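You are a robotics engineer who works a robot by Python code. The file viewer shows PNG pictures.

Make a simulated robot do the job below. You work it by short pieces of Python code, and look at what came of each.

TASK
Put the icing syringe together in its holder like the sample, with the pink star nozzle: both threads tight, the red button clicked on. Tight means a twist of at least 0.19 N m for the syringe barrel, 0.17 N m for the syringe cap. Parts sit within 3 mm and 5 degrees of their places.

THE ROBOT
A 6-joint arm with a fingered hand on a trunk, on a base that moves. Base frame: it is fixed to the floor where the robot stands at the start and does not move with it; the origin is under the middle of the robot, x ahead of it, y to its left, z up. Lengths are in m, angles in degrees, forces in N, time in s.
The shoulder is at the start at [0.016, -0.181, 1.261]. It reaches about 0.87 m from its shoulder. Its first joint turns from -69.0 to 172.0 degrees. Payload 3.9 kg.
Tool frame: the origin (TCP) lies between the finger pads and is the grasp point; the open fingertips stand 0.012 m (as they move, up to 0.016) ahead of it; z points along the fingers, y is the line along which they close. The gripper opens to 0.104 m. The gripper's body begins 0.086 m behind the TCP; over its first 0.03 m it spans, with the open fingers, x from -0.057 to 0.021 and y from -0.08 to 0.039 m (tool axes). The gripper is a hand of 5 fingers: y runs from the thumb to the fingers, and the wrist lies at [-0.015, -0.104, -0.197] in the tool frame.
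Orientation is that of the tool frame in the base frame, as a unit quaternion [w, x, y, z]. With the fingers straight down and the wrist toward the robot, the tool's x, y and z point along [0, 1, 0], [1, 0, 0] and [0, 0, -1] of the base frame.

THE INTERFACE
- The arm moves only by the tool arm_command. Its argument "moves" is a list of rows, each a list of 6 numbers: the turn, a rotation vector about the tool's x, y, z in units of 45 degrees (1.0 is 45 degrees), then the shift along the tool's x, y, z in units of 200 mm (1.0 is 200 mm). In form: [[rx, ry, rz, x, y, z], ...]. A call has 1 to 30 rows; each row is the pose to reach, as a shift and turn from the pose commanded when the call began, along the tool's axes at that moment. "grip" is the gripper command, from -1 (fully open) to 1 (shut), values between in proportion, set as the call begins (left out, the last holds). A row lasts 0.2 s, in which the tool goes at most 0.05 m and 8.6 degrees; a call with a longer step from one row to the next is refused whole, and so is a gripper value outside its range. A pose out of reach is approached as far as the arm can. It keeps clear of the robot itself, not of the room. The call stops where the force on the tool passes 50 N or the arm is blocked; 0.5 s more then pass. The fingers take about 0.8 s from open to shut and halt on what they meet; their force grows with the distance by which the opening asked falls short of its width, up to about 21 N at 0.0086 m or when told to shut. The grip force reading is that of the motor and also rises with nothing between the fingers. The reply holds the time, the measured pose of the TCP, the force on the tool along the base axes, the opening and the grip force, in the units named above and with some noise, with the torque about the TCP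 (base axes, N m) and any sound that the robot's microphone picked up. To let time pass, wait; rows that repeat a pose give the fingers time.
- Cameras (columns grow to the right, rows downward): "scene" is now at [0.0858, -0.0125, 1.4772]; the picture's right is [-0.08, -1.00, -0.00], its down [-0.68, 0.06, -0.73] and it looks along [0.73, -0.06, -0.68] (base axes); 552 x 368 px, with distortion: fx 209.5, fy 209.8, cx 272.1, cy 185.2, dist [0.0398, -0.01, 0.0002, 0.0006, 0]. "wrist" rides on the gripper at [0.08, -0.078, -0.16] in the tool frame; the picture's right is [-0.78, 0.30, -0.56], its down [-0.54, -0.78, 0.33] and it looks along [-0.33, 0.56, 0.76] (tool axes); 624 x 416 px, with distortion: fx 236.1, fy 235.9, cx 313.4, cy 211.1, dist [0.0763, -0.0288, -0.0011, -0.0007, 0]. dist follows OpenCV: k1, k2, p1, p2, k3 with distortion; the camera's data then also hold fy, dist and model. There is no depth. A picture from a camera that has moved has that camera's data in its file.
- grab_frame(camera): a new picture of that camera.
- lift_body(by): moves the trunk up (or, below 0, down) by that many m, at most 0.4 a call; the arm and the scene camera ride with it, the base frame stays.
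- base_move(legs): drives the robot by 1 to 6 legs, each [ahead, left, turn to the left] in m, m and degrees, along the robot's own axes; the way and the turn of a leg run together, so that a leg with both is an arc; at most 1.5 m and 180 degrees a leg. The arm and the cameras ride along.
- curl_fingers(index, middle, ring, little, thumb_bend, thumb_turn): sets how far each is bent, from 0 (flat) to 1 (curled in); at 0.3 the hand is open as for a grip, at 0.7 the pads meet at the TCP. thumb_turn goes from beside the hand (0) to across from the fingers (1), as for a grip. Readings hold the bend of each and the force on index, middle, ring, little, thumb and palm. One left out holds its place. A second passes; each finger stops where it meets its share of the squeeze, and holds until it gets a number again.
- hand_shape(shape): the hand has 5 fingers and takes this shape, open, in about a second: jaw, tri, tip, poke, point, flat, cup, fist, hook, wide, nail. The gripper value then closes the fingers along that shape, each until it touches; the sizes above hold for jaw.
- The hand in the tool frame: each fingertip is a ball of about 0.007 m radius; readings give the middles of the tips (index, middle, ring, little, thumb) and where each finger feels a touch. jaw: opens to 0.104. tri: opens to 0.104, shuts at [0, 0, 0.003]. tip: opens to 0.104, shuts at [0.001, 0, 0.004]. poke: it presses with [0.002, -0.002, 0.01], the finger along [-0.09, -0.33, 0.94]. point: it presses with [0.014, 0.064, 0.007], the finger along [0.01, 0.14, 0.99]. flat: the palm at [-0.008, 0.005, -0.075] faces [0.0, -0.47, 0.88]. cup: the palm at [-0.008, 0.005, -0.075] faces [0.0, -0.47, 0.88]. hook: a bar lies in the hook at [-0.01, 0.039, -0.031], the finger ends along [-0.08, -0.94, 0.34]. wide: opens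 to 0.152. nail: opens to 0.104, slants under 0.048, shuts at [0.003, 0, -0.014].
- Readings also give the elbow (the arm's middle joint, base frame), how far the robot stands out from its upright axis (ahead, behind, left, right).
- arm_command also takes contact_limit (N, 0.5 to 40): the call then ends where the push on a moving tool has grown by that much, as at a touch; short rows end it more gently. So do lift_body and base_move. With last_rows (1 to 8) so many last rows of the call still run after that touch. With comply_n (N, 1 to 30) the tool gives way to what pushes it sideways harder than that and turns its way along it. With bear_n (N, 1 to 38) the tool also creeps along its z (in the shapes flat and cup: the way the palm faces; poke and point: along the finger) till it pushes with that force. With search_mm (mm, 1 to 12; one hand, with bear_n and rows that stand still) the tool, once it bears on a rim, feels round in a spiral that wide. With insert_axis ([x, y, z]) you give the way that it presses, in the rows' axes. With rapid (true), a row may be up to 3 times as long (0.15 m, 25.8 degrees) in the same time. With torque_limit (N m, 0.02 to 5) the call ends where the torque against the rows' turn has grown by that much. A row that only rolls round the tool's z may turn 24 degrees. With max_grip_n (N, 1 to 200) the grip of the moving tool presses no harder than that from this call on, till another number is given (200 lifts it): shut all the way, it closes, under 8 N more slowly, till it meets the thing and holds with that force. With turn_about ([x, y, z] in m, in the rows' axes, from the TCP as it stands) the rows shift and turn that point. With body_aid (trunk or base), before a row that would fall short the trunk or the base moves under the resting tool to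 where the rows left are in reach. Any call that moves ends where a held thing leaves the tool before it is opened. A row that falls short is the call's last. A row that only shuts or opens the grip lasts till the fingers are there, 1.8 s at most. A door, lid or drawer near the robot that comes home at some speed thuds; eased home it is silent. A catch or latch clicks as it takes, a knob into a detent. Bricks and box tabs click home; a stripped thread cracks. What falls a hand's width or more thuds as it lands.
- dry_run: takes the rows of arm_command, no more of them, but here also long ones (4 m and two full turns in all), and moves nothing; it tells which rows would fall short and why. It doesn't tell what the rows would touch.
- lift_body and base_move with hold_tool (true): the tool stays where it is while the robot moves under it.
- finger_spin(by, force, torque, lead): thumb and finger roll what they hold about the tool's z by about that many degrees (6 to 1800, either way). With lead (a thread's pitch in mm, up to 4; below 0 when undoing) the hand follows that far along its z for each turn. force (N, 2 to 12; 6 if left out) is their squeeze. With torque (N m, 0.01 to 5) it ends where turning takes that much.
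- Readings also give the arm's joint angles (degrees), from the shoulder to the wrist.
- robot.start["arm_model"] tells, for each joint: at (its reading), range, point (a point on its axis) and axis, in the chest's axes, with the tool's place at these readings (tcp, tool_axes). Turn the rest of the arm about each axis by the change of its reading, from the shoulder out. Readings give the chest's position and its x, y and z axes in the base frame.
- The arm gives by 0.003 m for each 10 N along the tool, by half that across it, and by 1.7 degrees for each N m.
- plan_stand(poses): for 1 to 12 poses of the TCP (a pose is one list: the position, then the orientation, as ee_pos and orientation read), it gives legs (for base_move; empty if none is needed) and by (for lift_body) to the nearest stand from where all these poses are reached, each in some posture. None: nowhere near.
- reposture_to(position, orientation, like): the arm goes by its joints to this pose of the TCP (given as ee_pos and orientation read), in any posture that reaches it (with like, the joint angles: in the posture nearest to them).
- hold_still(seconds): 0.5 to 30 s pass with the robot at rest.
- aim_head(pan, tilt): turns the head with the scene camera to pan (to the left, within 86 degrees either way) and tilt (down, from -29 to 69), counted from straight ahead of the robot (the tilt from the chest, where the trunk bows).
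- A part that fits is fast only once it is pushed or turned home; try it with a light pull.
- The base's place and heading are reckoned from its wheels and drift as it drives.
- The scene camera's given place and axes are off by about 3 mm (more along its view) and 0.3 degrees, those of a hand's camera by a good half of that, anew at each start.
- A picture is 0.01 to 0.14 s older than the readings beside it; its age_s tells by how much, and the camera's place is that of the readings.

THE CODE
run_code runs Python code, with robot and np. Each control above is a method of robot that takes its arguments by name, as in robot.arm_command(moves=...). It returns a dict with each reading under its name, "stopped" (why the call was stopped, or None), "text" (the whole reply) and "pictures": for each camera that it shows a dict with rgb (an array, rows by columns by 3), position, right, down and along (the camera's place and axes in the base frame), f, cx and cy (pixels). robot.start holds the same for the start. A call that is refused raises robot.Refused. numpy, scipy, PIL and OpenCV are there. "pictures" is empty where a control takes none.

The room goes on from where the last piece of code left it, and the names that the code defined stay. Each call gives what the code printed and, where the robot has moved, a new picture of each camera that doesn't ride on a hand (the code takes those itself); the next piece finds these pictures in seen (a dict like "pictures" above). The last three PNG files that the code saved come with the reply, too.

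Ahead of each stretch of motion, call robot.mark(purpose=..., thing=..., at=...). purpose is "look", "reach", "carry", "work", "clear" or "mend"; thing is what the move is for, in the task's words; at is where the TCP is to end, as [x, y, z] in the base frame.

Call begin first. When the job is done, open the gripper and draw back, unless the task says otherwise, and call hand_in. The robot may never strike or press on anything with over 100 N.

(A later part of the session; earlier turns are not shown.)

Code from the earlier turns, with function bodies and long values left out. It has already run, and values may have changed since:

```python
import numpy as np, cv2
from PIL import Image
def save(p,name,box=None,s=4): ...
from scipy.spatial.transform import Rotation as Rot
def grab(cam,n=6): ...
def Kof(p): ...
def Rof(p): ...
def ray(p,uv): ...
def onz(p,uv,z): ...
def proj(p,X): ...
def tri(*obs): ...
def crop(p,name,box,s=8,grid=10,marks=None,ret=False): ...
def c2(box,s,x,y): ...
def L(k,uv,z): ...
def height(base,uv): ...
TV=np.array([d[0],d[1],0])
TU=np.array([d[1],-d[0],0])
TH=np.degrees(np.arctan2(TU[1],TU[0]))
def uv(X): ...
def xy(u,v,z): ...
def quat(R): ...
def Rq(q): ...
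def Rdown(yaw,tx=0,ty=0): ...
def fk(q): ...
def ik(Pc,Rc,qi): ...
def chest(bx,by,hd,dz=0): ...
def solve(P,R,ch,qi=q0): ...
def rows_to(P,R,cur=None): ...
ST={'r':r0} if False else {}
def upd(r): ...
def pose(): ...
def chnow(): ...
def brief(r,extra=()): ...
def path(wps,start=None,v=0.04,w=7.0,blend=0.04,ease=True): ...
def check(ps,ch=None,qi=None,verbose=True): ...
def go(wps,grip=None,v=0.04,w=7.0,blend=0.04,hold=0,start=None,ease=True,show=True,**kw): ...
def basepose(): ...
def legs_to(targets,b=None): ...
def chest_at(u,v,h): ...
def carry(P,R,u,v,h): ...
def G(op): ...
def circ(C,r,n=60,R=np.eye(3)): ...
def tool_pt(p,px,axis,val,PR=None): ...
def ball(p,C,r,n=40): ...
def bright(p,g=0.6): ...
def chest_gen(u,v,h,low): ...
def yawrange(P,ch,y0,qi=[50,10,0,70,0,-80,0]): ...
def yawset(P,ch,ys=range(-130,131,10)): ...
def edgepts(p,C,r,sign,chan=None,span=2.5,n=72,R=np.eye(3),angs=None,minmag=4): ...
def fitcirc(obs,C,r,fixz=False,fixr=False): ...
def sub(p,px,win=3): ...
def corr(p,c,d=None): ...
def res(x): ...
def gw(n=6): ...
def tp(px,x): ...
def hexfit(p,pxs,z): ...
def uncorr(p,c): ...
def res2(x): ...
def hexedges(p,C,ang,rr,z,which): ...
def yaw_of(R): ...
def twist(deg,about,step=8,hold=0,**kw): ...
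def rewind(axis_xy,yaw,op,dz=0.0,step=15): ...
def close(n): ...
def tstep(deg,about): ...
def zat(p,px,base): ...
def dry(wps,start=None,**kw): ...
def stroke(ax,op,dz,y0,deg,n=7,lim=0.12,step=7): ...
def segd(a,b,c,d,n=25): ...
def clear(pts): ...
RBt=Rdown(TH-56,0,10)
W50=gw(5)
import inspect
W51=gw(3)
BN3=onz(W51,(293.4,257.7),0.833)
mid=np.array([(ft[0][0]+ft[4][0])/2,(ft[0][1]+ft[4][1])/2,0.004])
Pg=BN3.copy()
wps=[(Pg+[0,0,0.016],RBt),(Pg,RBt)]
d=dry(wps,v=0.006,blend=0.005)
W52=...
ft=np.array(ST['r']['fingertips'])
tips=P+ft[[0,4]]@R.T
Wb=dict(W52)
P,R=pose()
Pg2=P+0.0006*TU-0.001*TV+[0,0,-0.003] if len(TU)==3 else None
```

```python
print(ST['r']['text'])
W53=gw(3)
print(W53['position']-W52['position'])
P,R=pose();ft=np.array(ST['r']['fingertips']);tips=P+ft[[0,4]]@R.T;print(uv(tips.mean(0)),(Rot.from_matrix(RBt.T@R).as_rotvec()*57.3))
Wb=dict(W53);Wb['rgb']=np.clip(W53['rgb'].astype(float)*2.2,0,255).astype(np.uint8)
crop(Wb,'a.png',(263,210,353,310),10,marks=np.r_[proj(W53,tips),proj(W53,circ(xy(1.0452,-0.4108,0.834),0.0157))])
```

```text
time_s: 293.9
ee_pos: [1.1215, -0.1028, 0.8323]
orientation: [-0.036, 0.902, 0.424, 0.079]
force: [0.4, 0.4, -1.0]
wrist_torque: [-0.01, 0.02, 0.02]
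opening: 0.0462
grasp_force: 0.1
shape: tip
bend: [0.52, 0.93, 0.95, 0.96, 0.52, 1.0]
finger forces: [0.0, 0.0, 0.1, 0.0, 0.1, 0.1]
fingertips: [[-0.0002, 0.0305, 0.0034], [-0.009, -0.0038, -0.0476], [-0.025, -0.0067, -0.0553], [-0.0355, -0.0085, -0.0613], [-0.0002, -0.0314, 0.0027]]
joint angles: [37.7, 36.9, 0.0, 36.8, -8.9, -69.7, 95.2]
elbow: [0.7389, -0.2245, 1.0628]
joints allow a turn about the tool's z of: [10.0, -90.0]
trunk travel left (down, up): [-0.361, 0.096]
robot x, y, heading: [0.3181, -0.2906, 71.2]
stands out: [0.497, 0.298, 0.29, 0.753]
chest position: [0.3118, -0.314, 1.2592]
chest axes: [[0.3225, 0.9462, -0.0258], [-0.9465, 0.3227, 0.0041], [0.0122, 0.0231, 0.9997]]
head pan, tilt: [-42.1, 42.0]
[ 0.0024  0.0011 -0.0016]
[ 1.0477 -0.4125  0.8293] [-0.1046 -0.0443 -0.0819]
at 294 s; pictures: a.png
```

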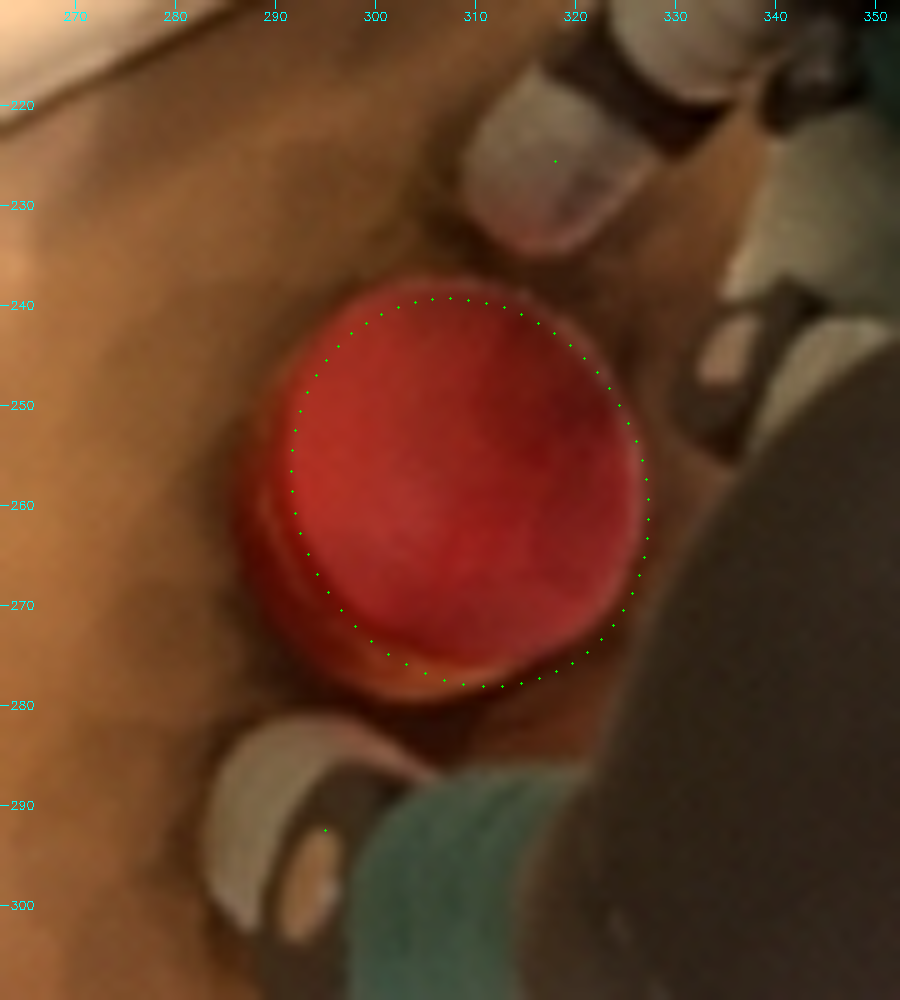

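```python
rr=robot.grab_frame(camera='wrist');print(list(rr.keys()));print(rr['text'][:600])
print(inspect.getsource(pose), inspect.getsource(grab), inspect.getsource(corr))
```

```text
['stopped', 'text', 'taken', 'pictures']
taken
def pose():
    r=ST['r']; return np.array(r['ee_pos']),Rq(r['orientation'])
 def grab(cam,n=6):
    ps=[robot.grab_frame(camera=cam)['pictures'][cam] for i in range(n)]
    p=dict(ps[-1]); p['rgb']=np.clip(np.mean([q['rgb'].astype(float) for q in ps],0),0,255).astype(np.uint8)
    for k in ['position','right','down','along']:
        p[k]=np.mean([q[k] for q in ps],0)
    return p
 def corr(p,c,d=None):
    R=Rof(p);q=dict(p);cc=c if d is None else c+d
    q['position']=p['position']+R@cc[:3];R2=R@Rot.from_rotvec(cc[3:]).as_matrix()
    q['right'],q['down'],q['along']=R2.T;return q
at 294 s; pictures: none, as the robot has not moved
```

```python
P51=np.array([1.1122,-0.1016,0.8652]);R51=np.array([[0.6298,0.7692,0.1078],[0.7563,-0.6389,0.1407],[0.1771,-0.0071,-0.9842]])
CT=R51.T@(W51['position']-P51);CR=R51.T@Rof(W51)
print(CT)
def toolof(W):
    R=Rof(W)@CR.T;return W['position']-R@CT,R
for W in (W50,W51,W52,W53,gw(6)):
    Pt,Rt=toolof(W);print(Pt,uv(Pt),(Rot.from_matrix(RBt.T@Rt).as_rotvec()*57.3).round(2))
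Pt,Rt=toolof(W53)
b=onz(W53,(308.9,256.9),0.834);print(uv(b));b[2]=0.829;print(Rt.T@(b-Pt))
```

```text
[ 0.0811 -0.0789 -0.1591]
[ 1.1122 -0.1016  0.8652] [ 1.0391 -0.4093  0.8652] [0.4  0.2  0.06]
[ 1.1122 -0.1016  0.8652] [ 1.0391 -0.4093  0.8652] [0.4  0.2  0.06]
[ 1.1191 -0.1034  0.835 ] [ 1.0453 -0.413   0.835 ] [-0.16 -0.05  0.12]
[ 1.1216 -0.1022  0.8334] [ 1.048  -0.4125  0.8334] [-0.08 -0.07 -0.03]
[ 1.1216 -0.1022  0.8334] [ 1.048  -0.4125  0.8334] [-0.08 -0.07 -0.03]
[ 1.0465 -0.4105  0.834 ]
[-0.0009 -0.0025  0.0043]
at 294 s; pictures: none, as the robot has not moved
```

```python
r=upd(robot.arm_command(moves=[[0,0,0,-0.0012/0.2,0,0.001/0.2]]*3,grip=1.0,max_grip_n=7))
brief(r,['fingertips'])
W54=gw(3)
Wb=dict(W54);Wb['rgb']=np.clip(W54['rgb'].astype(float)*2.2,0,255).astype(np.uint8)
crop(Wb,'a.png',(263,210,353,310),10)
```

```text
stopped: None | time_s: 295.0 | ee_pos: [1.1197, -0.1035, 0.8317] | force: [0.0, 0.6, 2.7] | wrist_torque: [0.06, 0.01, -0.03] | opening: 0.0296 | grasp_force: 2.7 | finger forces: [0.7, 0.0, 0.1, 0.0, 3.8, 0.0] | joint angles: [37.7, 37.0, 0.0, 36.8, -8.6, -69.6, 95.1] | fingertips: [[0.0001, 0.0209, 0.0036], [-0.009, -0.0038, -0.0476], [-0.025, -0.0067, -0.0553], [-0.0355, -0.0085, -0.0613], [-0.0002, -0.0254, 0.0033]]
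    mean force: [-0.71, 0.79, 2.76] / touch: [[0.0005, 0.0134, 0.0025], -, -, -, [-0.0048, -0.0251, 0.0094]] / joints allow a turn about the tool's z of: [10.0, -90.0]
at 295 s; pictures: scene, a.png
```

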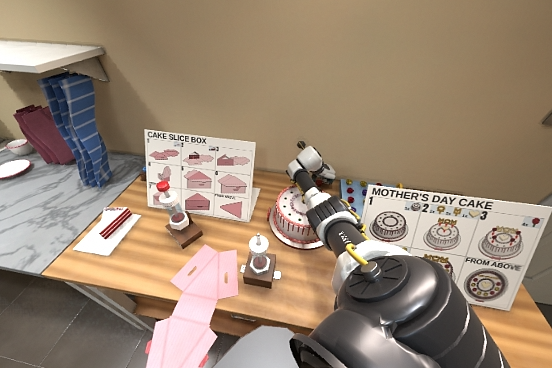

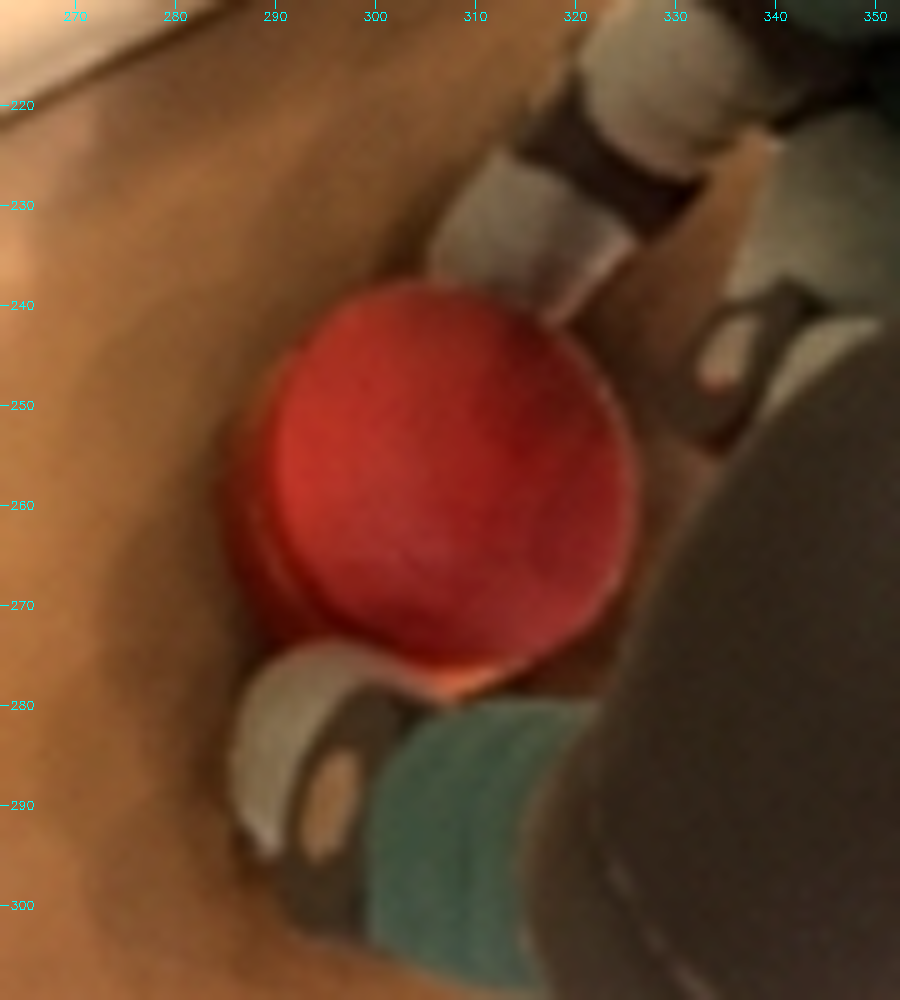

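```python
up=RBt.T@np.array([0,0,0.0012])
r=upd(robot.arm_command(moves=[[0,0,0]+[float(x) for x in up/0.2]]*4,grip=1.0,max_grip_n=10))
brief(r,['fingertips'])
W55=gw(3)
Wb=dict(W55);Wb['rgb']=np.clip(W55['rgb'].astype(float)*2.2,0,255).astype(np.uint8)
crop(Wb,'a.png',(263,210,353,310),10)
```

```text
stopped: None | time_s: 296.3 | ee_pos: [1.1194, -0.1048, 0.8324] | force: [-0.9, 0.5, 2.2] | wrist_torque: [0.01, 0.01, -0.02] | opening: 0.0277 | grasp_force: 10.3 | finger forces: [9.0, 0.0, 0.0, 0.0, 10.5, 0.0] | joint angles: [37.2, 37.1, 0.0, 37.5, -8.5, -69.9, 95.2] | fingertips: [[0.0002, 0.0183, 0.0036], [-0.0086, -0.004, -0.0557], [-0.0247, -0.0061, -0.0639], [-0.036, -0.006, -0.0691], [0.001, -0.0234, 0.0036]]
    mean force: [-0.32, 0.44, 1.64] / touch: [[0.0005, 0.0147, 0.002], -, -, -, [-0.0007, -0.0176, 0.0035]] / joints allow a turn about the tool's z of: [10.0, -90.0]
at 296 s; pictures: scene, a.png
```

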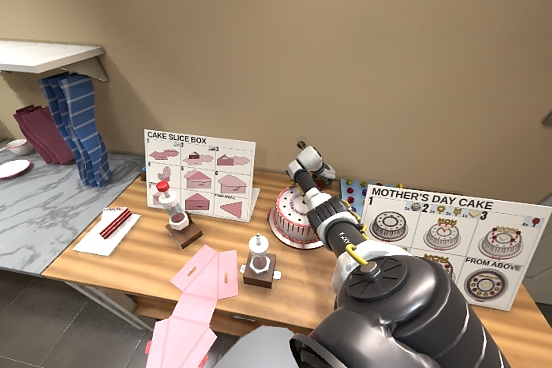

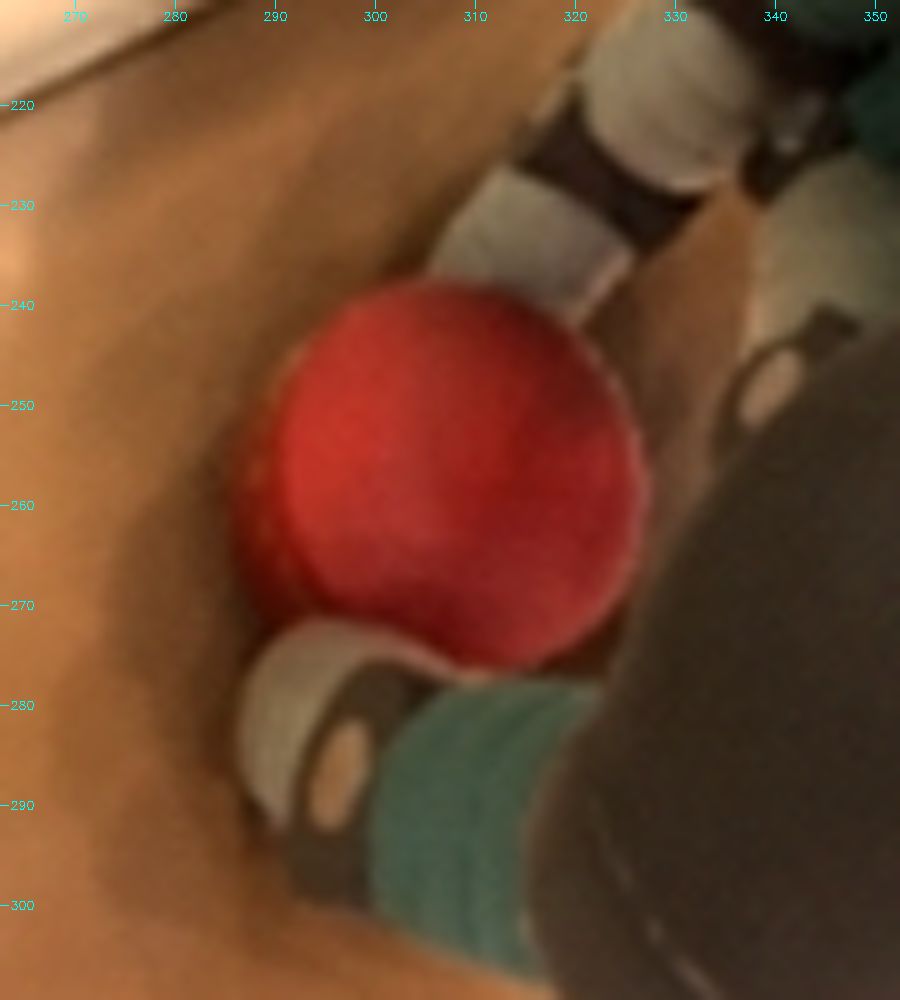

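```python
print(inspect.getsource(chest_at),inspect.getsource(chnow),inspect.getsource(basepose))
PGR,RGR=pose(); print(uv(PGR), 'button bottom below TCP',PGR[2]-0.820)
b0=basepose();print(uv(np.r_[b0[:2],0]),b0[2]-TH)
def uncarry(P,R,u,v,h):
    b0=basepose();Rz=Rot.from_euler('z',-(TH+h-b0[2]),degrees=True).as_matrix()
    return np.r_[b0[:2],0]+Rz@(P-xy(u,v,0)),Rz@R
STUD=xy(0.595,-0.245,1.0265)
def ok(P,R,ch):
    best=None
    for qi in ([50,30,0,70,0,-80,60],[70,40,0,80,0,-95,0],[50,10,0,70,0,-70,90]):
        q,e,pts=solve(P,R,ch,np.array(qi,float))
        if e<1e-3 and q[3]>15 and -14<q[1]<76 and abs(q[5])<112 and abs(q[4])<130: return q,pts
    return None,None
for (u,v,h) in [(-0.02,-0.45,58),(-0.02,-0.40,55),(-0.04,-0.37,55),(0.02,-0.40,62),(-0.04,-0.30,55),(-0.04,-0.36,70)]:
    ch=chest_at(u,v,h);out=[]
    for y in range(-60,101,20):
        R=Rdown(TH+y,0,10)
        a,_=ok(STUD+[0,0,0.0],R,ch);b,_=ok(STUD+[0,0,0.06],R,ch)
        if a is not None and b is not None: out.append((y,b.round(0).astype(int).tolist()))
    print((u,v,h),uv(uncarry(STUD,np.eye(3),u,v,h)[0]).round(3));[print('   ',o) for o in out]
```

```text
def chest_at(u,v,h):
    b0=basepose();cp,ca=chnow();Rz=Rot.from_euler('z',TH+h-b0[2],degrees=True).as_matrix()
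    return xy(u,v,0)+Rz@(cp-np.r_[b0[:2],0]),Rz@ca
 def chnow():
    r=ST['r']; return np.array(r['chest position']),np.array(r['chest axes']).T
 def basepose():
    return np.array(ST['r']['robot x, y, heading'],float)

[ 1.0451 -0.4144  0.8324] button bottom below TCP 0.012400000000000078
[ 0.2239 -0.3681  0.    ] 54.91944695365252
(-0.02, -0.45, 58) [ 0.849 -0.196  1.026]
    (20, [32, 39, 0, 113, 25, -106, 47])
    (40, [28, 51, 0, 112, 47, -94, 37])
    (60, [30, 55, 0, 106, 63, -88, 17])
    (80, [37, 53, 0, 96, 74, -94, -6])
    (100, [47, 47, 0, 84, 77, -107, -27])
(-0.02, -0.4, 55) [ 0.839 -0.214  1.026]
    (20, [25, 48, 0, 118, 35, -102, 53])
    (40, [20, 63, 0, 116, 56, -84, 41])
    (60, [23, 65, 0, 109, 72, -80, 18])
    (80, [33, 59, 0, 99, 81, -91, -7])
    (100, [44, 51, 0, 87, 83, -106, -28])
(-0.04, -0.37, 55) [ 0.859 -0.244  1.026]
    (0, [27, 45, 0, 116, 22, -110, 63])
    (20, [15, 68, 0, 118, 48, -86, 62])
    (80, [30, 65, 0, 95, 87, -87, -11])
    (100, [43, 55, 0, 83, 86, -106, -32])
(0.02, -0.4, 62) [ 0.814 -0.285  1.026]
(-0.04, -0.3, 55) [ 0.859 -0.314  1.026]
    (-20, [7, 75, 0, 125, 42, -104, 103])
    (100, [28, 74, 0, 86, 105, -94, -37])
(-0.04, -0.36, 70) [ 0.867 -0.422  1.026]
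at 296 s; pictures: none, as the robot has not moved
```

```python
STAND=(-0.03,-0.45,60)
Rf=Rdown(TH+30,0,10)
HOV=STUD+[0,0,0.0124+0.04]
Ppre,Rpre=uncarry(HOV,Rf,*STAND);print(uv(Ppre),yaw_of(Rpre))
ch=chest_at(*STAND)
for dz in (0,-0.02,-0.04,-0.055):
    q,pts=ok(HOV+[0,0,dz],Rf,ch);print(dz,q.round(0),clear(pts))
P,R=pose()
R1=Rdown(TH-54,0,10);R2=Rdown(TH-30,0,10)
wps=[(P+[0,0,0.035]-0.002*TU,R),(xy(1.015,-0.385,0.945),Rdown(TH-46,0,10)),(xy(0.945,-0.315,1.035),Rdown(TH-15,0,10)),(Ppre,Rpre)]
ps=path(wps,v=0.03,w=6.5,blend=0.03)
ch=chnow();q=np.array(ST['r']['joint angles'],float)
for Pp,Rp in ps:
    q,e,pts=solve(Pp,Rp,ch,q);print(uv(Pp).round(3),q.round(0),round(e,4),clear(pts))
print(dry(wps,v=0.03,w=6.5,blend=0.03))
print(legs_to([STAND]))
```

```text
[ 0.8646 -0.2193  1.0789] 24.91944695365254
0 [ 24.  54.   0. 113.  41. -93.  48.] [0.322 0.257 0.378]
-0.02 [ 21.  53.   0. 113.  40. -90.  48.] [0.32  0.242 0.37 ]
-0.04 [ 18.  53.   0. 112.  39. -87.  48.] [0.316 0.226 0.361]
-0.055 [ 16.  52.   0. 112.  37. -85.  48.] [0.314 0.213 0.353]
[ 1.045 -0.414  0.842] [ 37.  38.   0.  38.  -8. -71.  95.] 0.0 [0.12  0.185 0.118]
[ 1.042 -0.412  0.862] [ 35.  39.   0.  45.  -6. -76.  94.] 0.0 [0.114 0.194 0.137]
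[ 1.035 -0.406  0.888] [ 32.  41.   0.  55.  -2. -81.  92.] 0.0 [0.104 0.209 0.149]
[ 1.027 -0.397  0.913] [ 29.  43.   0.  63.   1. -85.  90.] 0.0 [0.098 0.222 0.157]
[ 1.017 -0.387  0.936] [ 27.  44.   0.  70.   3. -89.  88.] 0.0 [0.095 0.23  0.166]
[ 1.005 -0.375  0.957] [ 24.  46.   0.  77.   7. -92.  86.] 0.0 [0.092 0.24  0.176]
[ 0.992 -0.362  0.974] [ 22.  49.   0.  84.  11. -93.  83.] 0.0 [0.09  0.249 0.187]
[ 0.979 -0.349  0.992] [ 20.  51.   0.  90.  15. -94.  81.] 0.0 [0.091 0.256 0.199]
[ 0.965 -0.335  1.009] [ 18.  53.   0.  96.  19. -94.  79.] 0.0 [0.094 0.263 0.211]
[ 0.952 -0.321  1.026] [ 17.  56.   0. 100.  23. -95.  77.] 0.0 [0.098 0.269 0.223]
[ 0.939 -0.307  1.038] [ 17.  57.   0. 104.  27. -94.  74.] 0.0 [0.102 0.273 0.232]
[ 0.926 -0.293  1.045] [ 17.  58.   0. 106.  30. -93.  71.] 0.0 [0.106 0.274 0.238]
[ 0.914 -0.278  1.052] [ 17.  59.   0. 109.  33. -92.  68.] 0.0 [0.109 0.273 0.24 ]
[ 0.902 -0.264  1.058] [ 18.  58.   0. 110.  35. -91.  64.] 0.0 [0.111 0.271 0.24 ]
[ 0.89  -0.25   1.065] [ 19.  57.   0. 112.  37. -91.  59.] 0.0 [0.113 0.268 0.238]
[ 0.878 -0.235  1.072] [ 21.  56.   0. 112.  39. -92.  54.] 0.0 [0.114 0.263 0.232]
[ 0.869 -0.224  1.077] [ 23.  54.   0. 113.  41. -93.  50.] 0.0 [0.114 0.257 0.226]
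[ 0.865 -0.219  1.079] [ 24.  54.   0. 113.  41. -93.  48.] 0.0 [0.113 0.255 0.223]
('every row is in reach', 18)
[[-0.20564898167234785, 0.17003695757226756, 5.080553046347475]]
at 296 s; pictures: scene
```

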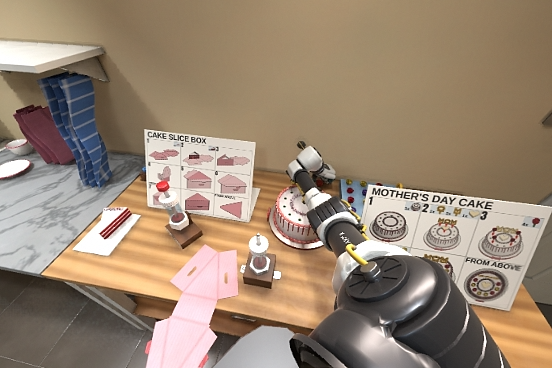

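```python
s1b=xy(0.79,-0.17,0.82);s1t=xy(0.94,-0.17,1.075);s1l=xy(0.94,0.2,1.075)
def ptseg(p,a,b):
    t=np.clip((p-a)@(b-a)/((b-a)@(b-a)),0,1);return np.linalg.norm(p-a-t*(b-a))
def evalp(wps,verbose=False):
    ps=path(wps,v=0.03,w=6.5,blend=0.03);ch=chnow();q=np.array(ST['r']['joint angles'],float);M=[]
    for Pp,Rp in ps:
        q,e,pts=solve(Pp,Rp,ch,q)
        cam=Pp+Rp@np.array([0.08,-0.078,-0.16])
        hs=[cam,Pp,pts[5],Pp+Rp@np.array([0.02,0.05,-0.06]),Pp+Rp@np.array([0.02,-0.07,-0.09])]
        d1=min(min(ptseg(h,s1b,s1t),ptseg(h,s1t,s1l)) for h in hs)
        M.append(np.r_[clear(pts)[0],d1,e,q[1],q[5],q[6]])
        if verbose: print(uv(Pp).round(3),q.round(0),M[-1][:3].round(3))
    M=np.array(M);return len(ps),M[:,0].min().round(3),M[:,1].min().round(3),M[:,2].max().round(4),M[:,3].max().round(),M[:,4].min().round(),M[:,5].max().round()
P,R=pose()
for w2,y2,w3,y3 in [((1.03,-0.385,0.95),-50,(0.975,-0.30,1.05),-20),((1.035,-0.38,0.95),-50,(0.995,-0.29,1.06),-15),((1.035,-0.385,0.96),-45,(1.0,-0.30,1.075),-10),((1.03,-0.375,0.95),-48,(0.98,-0.275,1.065),-10)]:
    wps=[(P+[0,0,0.035],R),(xy(*w2),Rdown(TH+y2,0,10)),(xy(*w3),Rdown(TH+y3,0,10)),(Ppre,Rpre)]
    print(w2,w3,evalp(wps))
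```

```text
(1.03, -0.385, 0.95) (0.975, -0.3, 1.05) (18, np.float64(0.108), np.float64(0.074), np.float64(0.0), np.float64(54.0), np.float64(-98.0), np.float64(94.0))
(1.035, -0.38, 0.95) (0.995, -0.29, 1.06) (18, np.float64(0.111), np.float64(0.074), np.float64(0.0), np.float64(54.0), np.float64(-96.0), np.float64(94.0))
(1.035, -0.385, 0.96) (1.0, -0.3, 1.075) (18, np.float64(0.101), np.float64(0.075), np.float64(0.0), np.float64(54.0), np.float64(-94.0), np.float64(94.0))
(1.03, -0.375, 0.95) (0.98, -0.275, 1.065) (18, np.float64(0.111), np.float64(0.074), np.float64(0.0), np.float64(54.0), np.float64(-96.0), np.float64(94.0))
at 296 s; pictures: none, as the robot has not moved
```

```python
P,R=pose()
wps=[(P+[0,0,0.035],R),(xy(1.035,-0.38,0.95),Rdown(TH-50,0,10)),(xy(0.992,-0.29,1.06),Rdown(TH-15,0,10)),(Ppre,Rpre)]
d=dry(wps,v=0.03,w=6.5,blend=0.03);print(d)
robot.mark(purpose='carry',thing='red button',at=[float(x) for x in STUD+[0,0,0.006]])
if d[0].startswith('every'):
    r=go(wps,v=0.03,w=6.5,blend=0.03,hold=1)
    W56=gw(3)
    Wb=dict(W56);Wb['rgb']=np.clip(W56['rgb'].astype(float)*1.3,0,255).astype(np.uint8)
    crop(Wb,'a.png',(263,210,353,310),10)
    save(W56,'b.png') if False else Image.fromarray(cv2.resize(W56['rgb'],None,fx=2,fy=2,interpolation=cv2.INTER_CUBIC)).save('b.png')
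```

```text
('every row is in reach', 18)
stopped: None | time_s: 301.3 | ee_pos: [0.8908, 0.0341, 1.0764] | force: [-0.1, -0.5, 0.4] | wrist_torque: [0.03, 0.01, -0.02] | opening: 0.0286 | grasp_force: 9.9 | finger forces: [9.2, 0.1, 0.1, 0.0, 9.0, 0.0] | joint angles: [25.6, 51.0, 0.0, 113.0, 39.1, -95.6, 46.6]
    touch: [[0.0001, 0.0162, 0.0018], -, -, -, [-0.0005, -0.0171, 0.0021]] / joints allow a turn about the tool's z of: [20.0, -100.0]
at 301 s; pictures: scene, a.png, b.png
```

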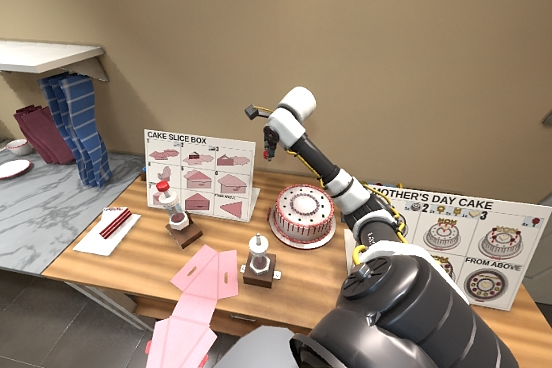

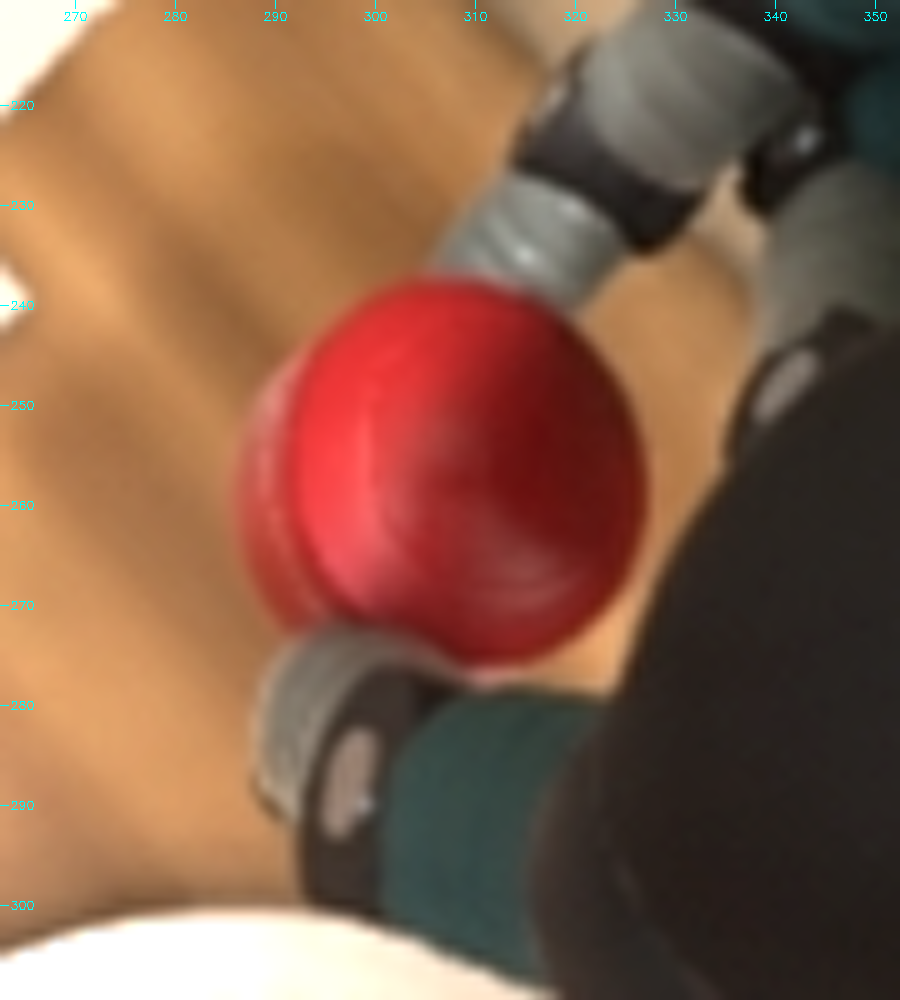

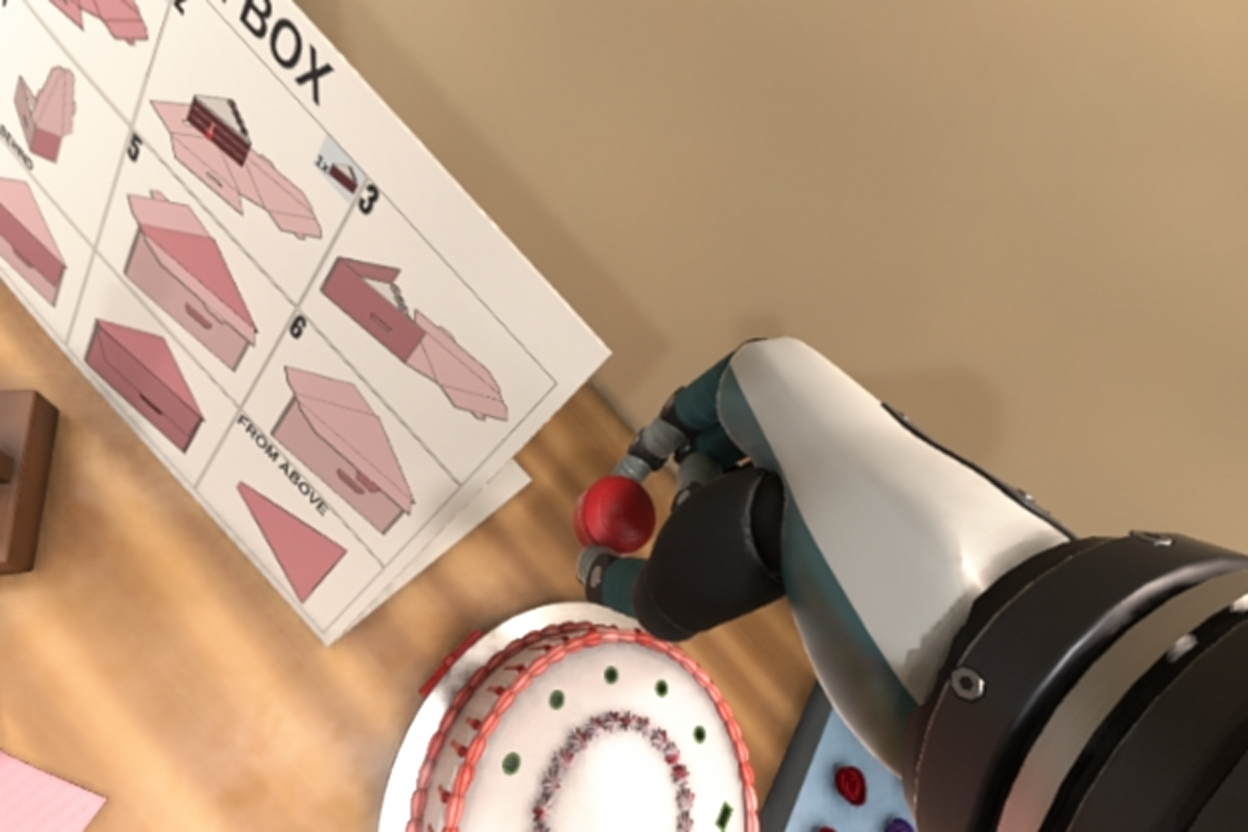

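```python
S56=grab('scene',6)
L=legs_to([STAND]);print(L)
r=upd(robot.base_move(legs=L));brief(r,['robot x, y, heading'])
print(uv(pose()[0]),yaw_of(pose()[1]))
W57=gw(6);S57=grab('scene',6)
Image.fromarray(cv2.resize(W57['rgb'],None,fx=2,fy=2,interpolation=cv2.INTER_CUBIC)).save('b.png')
crop(W57,'a.png',(213,200,353,320),7,marks=proj(W57,[STUD,STUD*[1,1,0]+[0,0,0.98],STUD*[1,1,0]+[0,0,0.8807]]))
```

```text
[[-0.20564898167234785, 0.17003695757226756, 5.080553046347475]]
stopped: None | time_s: 303.4 | ee_pos: [0.6447, -0.0624, 1.0751] | force: [0.1, -0.1, -0.2] | wrist_torque: [0.02, 0.0, 0.01] | opening: 0.0279 | grasp_force: 10.0 | finger forces: [9.2, 0.0, 0.1, 0.1, 8.9, 0.1] | joint angles: [25.4, 51.2, 0.0, 112.9, 39.2, -95.4, 46.7] | robot x, y, heading: [0.0944, -0.4397, 76.3]
    touch: [[-0.0001, 0.0146, 0.0017], -, -, -, [-0.0007, -0.0171, 0.0023]]
[ 0.6014 -0.2406  1.0751] 30.152676530361617
at 303 s; pictures: scene, b.png, a.png
```

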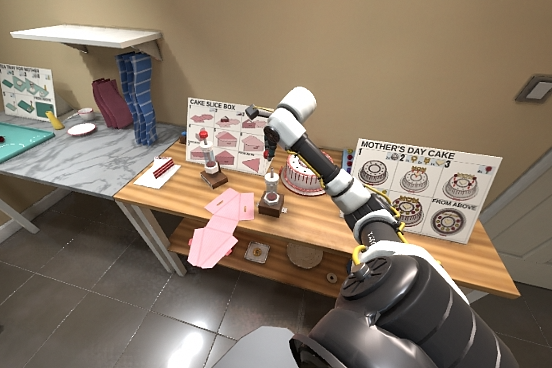

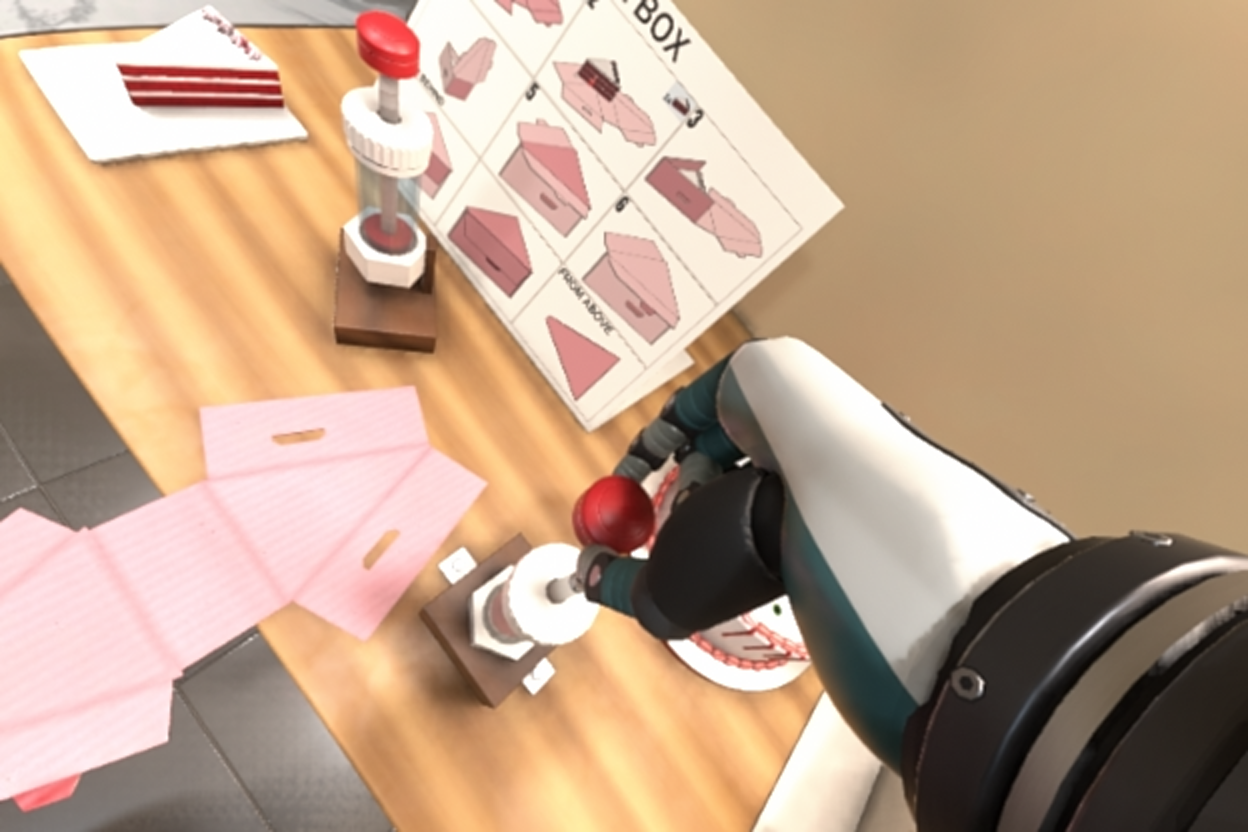

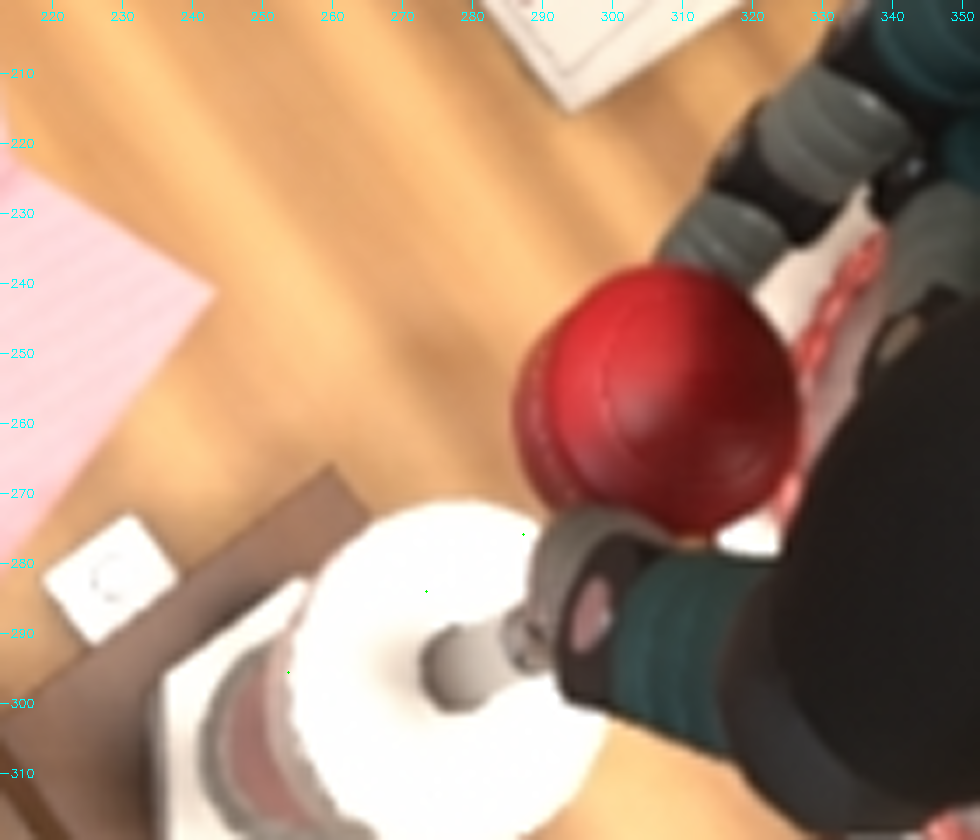

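```python
Wd=dict(W57);x=W57['rgb'].astype(float)/255;Wd['rgb']=(255*x**2.2).astype(np.uint8)
crop(Wd,'a.png',(225,262,315,342),11,grid=5)
crop(W57,'b.png',(155,0,235,185),6,grid=10)
crop(S57,'c.png',(190,115,300,225),9,grid=10)
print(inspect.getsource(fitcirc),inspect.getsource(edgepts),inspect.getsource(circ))
```

```text
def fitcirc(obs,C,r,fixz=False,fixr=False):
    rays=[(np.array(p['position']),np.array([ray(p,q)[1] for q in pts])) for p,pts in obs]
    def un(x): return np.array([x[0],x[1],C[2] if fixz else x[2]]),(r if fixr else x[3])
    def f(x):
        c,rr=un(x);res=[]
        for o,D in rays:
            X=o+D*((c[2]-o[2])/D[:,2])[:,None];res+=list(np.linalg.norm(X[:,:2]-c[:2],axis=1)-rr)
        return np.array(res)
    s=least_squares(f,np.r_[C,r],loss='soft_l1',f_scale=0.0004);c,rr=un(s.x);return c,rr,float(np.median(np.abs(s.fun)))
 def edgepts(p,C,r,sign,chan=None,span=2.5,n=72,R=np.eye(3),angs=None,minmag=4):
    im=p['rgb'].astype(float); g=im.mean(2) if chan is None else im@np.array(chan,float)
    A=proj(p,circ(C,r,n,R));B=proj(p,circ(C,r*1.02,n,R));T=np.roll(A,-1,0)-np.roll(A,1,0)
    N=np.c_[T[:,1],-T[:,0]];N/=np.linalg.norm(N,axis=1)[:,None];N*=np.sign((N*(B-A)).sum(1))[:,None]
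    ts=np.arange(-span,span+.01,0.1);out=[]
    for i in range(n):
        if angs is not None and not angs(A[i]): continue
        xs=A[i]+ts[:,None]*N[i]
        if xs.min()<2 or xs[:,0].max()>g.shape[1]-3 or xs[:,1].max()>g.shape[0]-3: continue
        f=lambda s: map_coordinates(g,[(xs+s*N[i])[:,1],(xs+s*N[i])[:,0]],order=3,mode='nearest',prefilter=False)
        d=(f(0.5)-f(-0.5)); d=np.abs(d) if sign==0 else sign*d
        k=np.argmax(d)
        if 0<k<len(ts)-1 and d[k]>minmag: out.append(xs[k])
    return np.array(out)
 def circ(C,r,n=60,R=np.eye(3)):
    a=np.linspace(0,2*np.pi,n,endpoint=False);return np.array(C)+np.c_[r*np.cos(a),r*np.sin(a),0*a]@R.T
at 303 s; pictures: a.png, b.png, c.png
```

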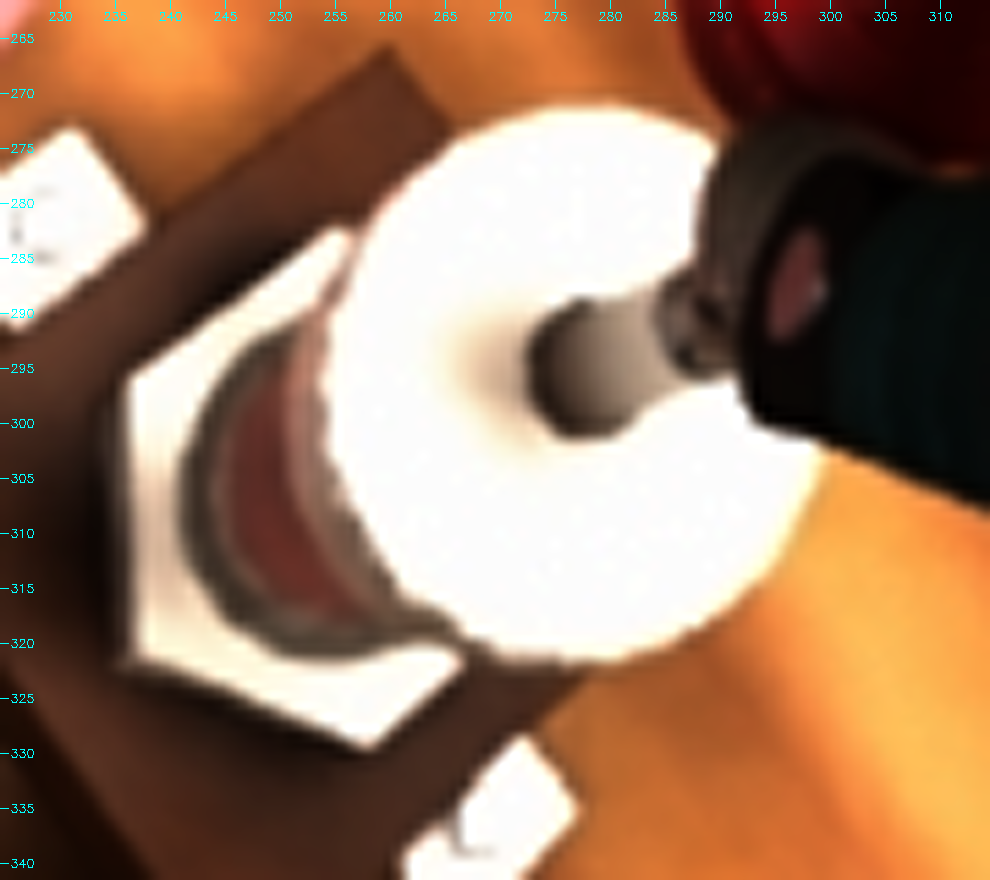

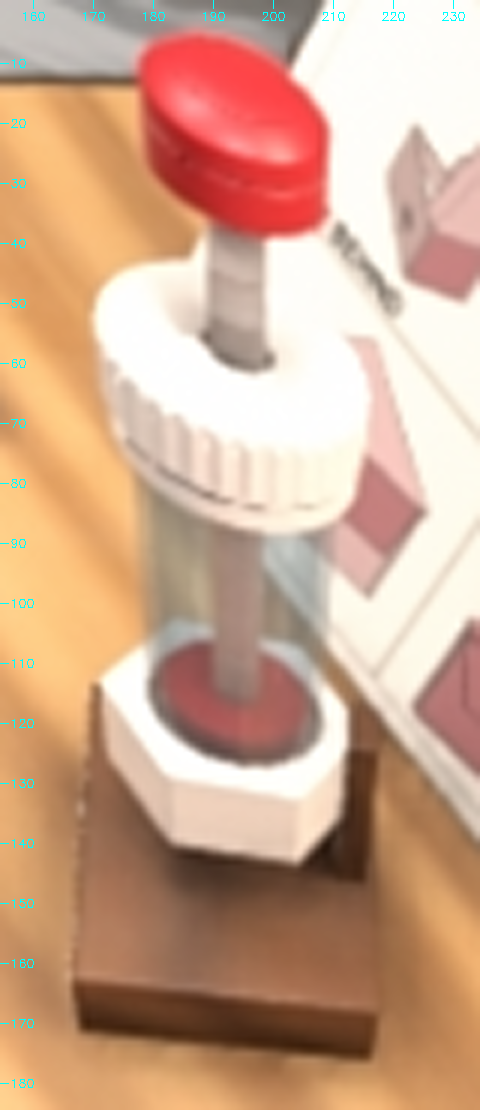

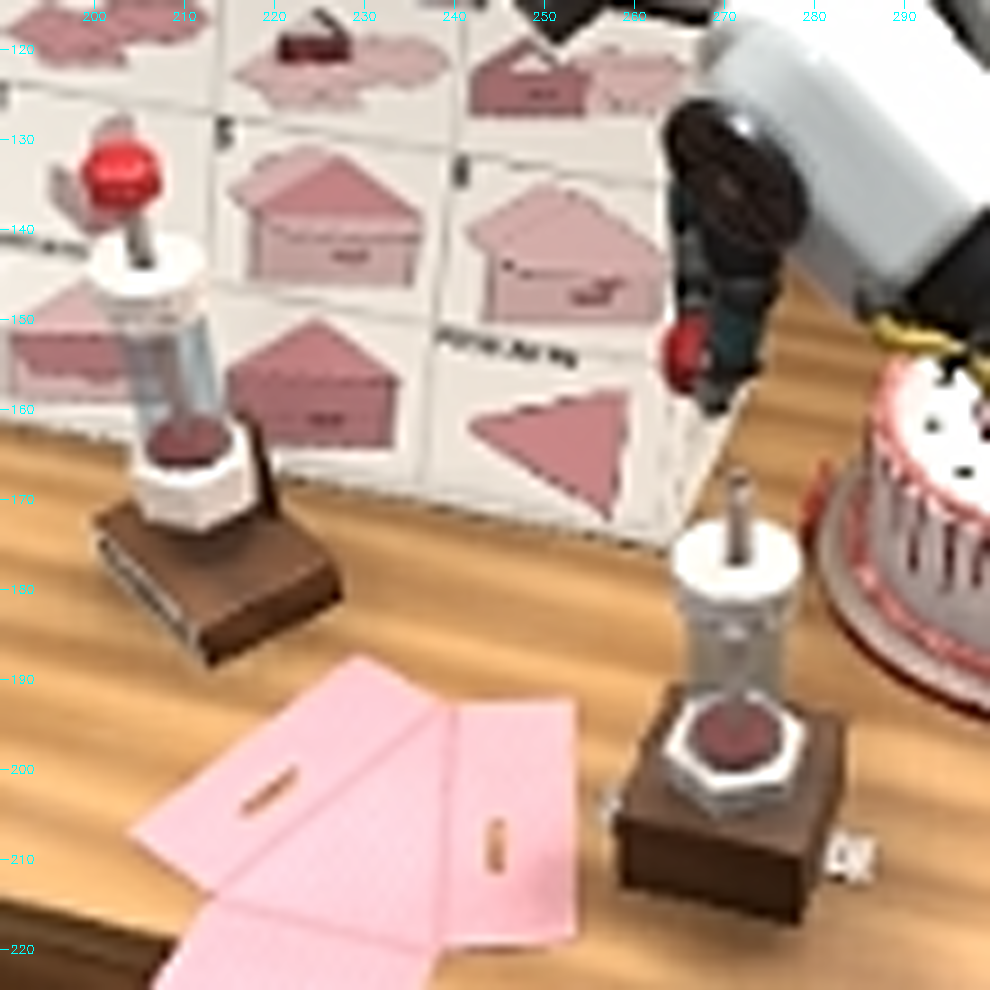

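```python
Hc,hr,he=hexfit(W57,[(255.3,282.2),(236.4,295.8),(237.0,320.8),(258.2,329.3)],0.8807);print('hex',uv(Hc),hr,he)
hole=onz(W57,(278.0,295.0),0.980);print('hole',uv(hole))
pts=edgepts(W57,hole,0.0245,-1,chan=[0,0,1],span=3,angs=lambda a:(a[0]>266 and a[1]<280 and a[0]<288) or (a[1]>303 and a[0]>282))
c,rr,e=fitcirc([(W57,pts)],hole,0.0245,fixz=True);print('cap',uv(c),rr,e,len(pts))
sh=onz(W57,(288.9,291.2),1.019);print('shoulder',uv(sh))
for nm,a,b in [('hole',(278.0,295.0),(271.6,176.0)),('shoulder',(288.9,291.2),(271.7,169.2))]:
    X,e=tri((W57,a),(S57,b));print(nm,uv(X),e)
print('scene stud top', uv(onz(S57,(271.7,167.0),1.0265)), 'scene hole',uv(onz(S57,(271.6,176.0),0.98)),'scene hex',uv(onz(S57,(271.2,196.8),0.8807)))
# sample
for nm,a,b in [('btn top centre',(193.0,16.0),(203.0,132.5)),('hole',(194.2,57.5),(205.2,143.0)),('collar top',(192.0,117.5),(210.7,164.0))]:
    X,e=tri((W57,a),(S57,b));print('sample',nm,uv(X),e)
Pt,Rt=toolof(W57);print(uv(Pt),uv(pose()[0]))
```

```text
hex [ 0.5915 -0.2579  0.8807] 0.03130647079559002 0.00022991246617155847
hole [ 0.5923 -0.2575  0.98  ]
cap [ 0.5924 -0.2579  0.98  ] 0.026061112955832116 7.621968939844348e-05 23
shoulder [ 0.5905 -0.2578  1.019 ]
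hole [ 0.5869 -0.2555  0.9961] [0.0006, 0.0006]
shoulder [ 0.587  -0.256   1.0269] [0.0011, 0.0011]
scene stud top [ 0.5978 -0.2513  1.0265] scene hole [ 0.6042 -0.2494  0.98  ] scene hex [ 0.5956 -0.252   0.8807]
sample btn top centre [0.6736 0.0539 1.0558] [0.0029, 0.0029]
sample hole [0.6753 0.0553 1.0067] [0.0043, 0.0043]
sample collar top [0.6657 0.045  0.9118] [0.0031, 0.0031]
[ 0.6013 -0.2399  1.075 ] [ 0.6014 -0.2406  1.0751]
at 303 s; pictures: none, as the robot has not moved
```

```python
Pt,Rt=toolof(W57);P,R=pose()
for dz in (0.0,0.001,0.002,0.004):
    c0=onz(W57,(309.4,256.7),Pt[2]+dz)
    pts=edgepts(W57,c0,0.0157,1,chan=[0,0.5,0.5],span=2.5,angs=lambda a:(a[0]>321 and 243<a[1]<272) or (296<a[0]<305 and a[1]<245) or (a[1]>274 and a[0]>310))
    c,rr,e=fitcirc([(W57,pts)],c0,0.0157,fixz=True)
    bot=np.r_[c[:2],Pt[2]-0.0124]
    print(dz,uv(c0),uv(c),round(rr,4),len(pts),round(e,5),'tool top',(Rt.T@(c-Pt)).round(4),'bottom',(Rt.T@(bot-Pt)).round(4))
    if dz==0.001: cb=c.copy();rb=rr
bot=np.r_[cb[:2],Pt[2]-0.0124]
crop(W57,'a.png',(275,225,340,290),14,grid=5,marks=np.r_[proj(W57,circ(cb,rb)),proj(W57,circ(bot,rb))])
print(ST['r']['fingertips'])
```

```text
0.0 [ 0.6    -0.2414  1.075 ] [ 0.6006 -0.241   1.075 ] 0.0159 32 8e-05 tool top [-0.0006 -0.0012 -0.0001] bottom [-0.0027 -0.0011  0.0121]
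0.001 [ 0.5995 -0.2413  1.076 ] [ 0.6001 -0.241   1.076 ] 0.0158 31 0.0001 tool top [-0.0002 -0.0016 -0.001 ] bottom [-0.0024 -0.0016  0.0122]
0.002 [ 0.5989 -0.2413  1.077 ] [ 0.5995 -0.2409  1.077 ] 0.0157 31 9e-05 tool top [ 0.0003 -0.0021 -0.002 ] bottom [-0.0021 -0.002   0.0122]
0.004 [ 0.5978 -0.2412  1.079 ] [ 0.5985 -0.2408  1.079 ] 0.0155 31 6e-05 tool top [ 0.0013 -0.003  -0.0038] bottom [-0.0015 -0.0029  0.0123]
[[0.0002, 0.0183, 0.0036], [-0.0092, -0.0032, -0.0589], [-0.0249, -0.0038, -0.065], [-0.0367, -0.005, -0.0702], [0.0, -0.022, 0.0038]]
at 303 s; pictures: a.png
```

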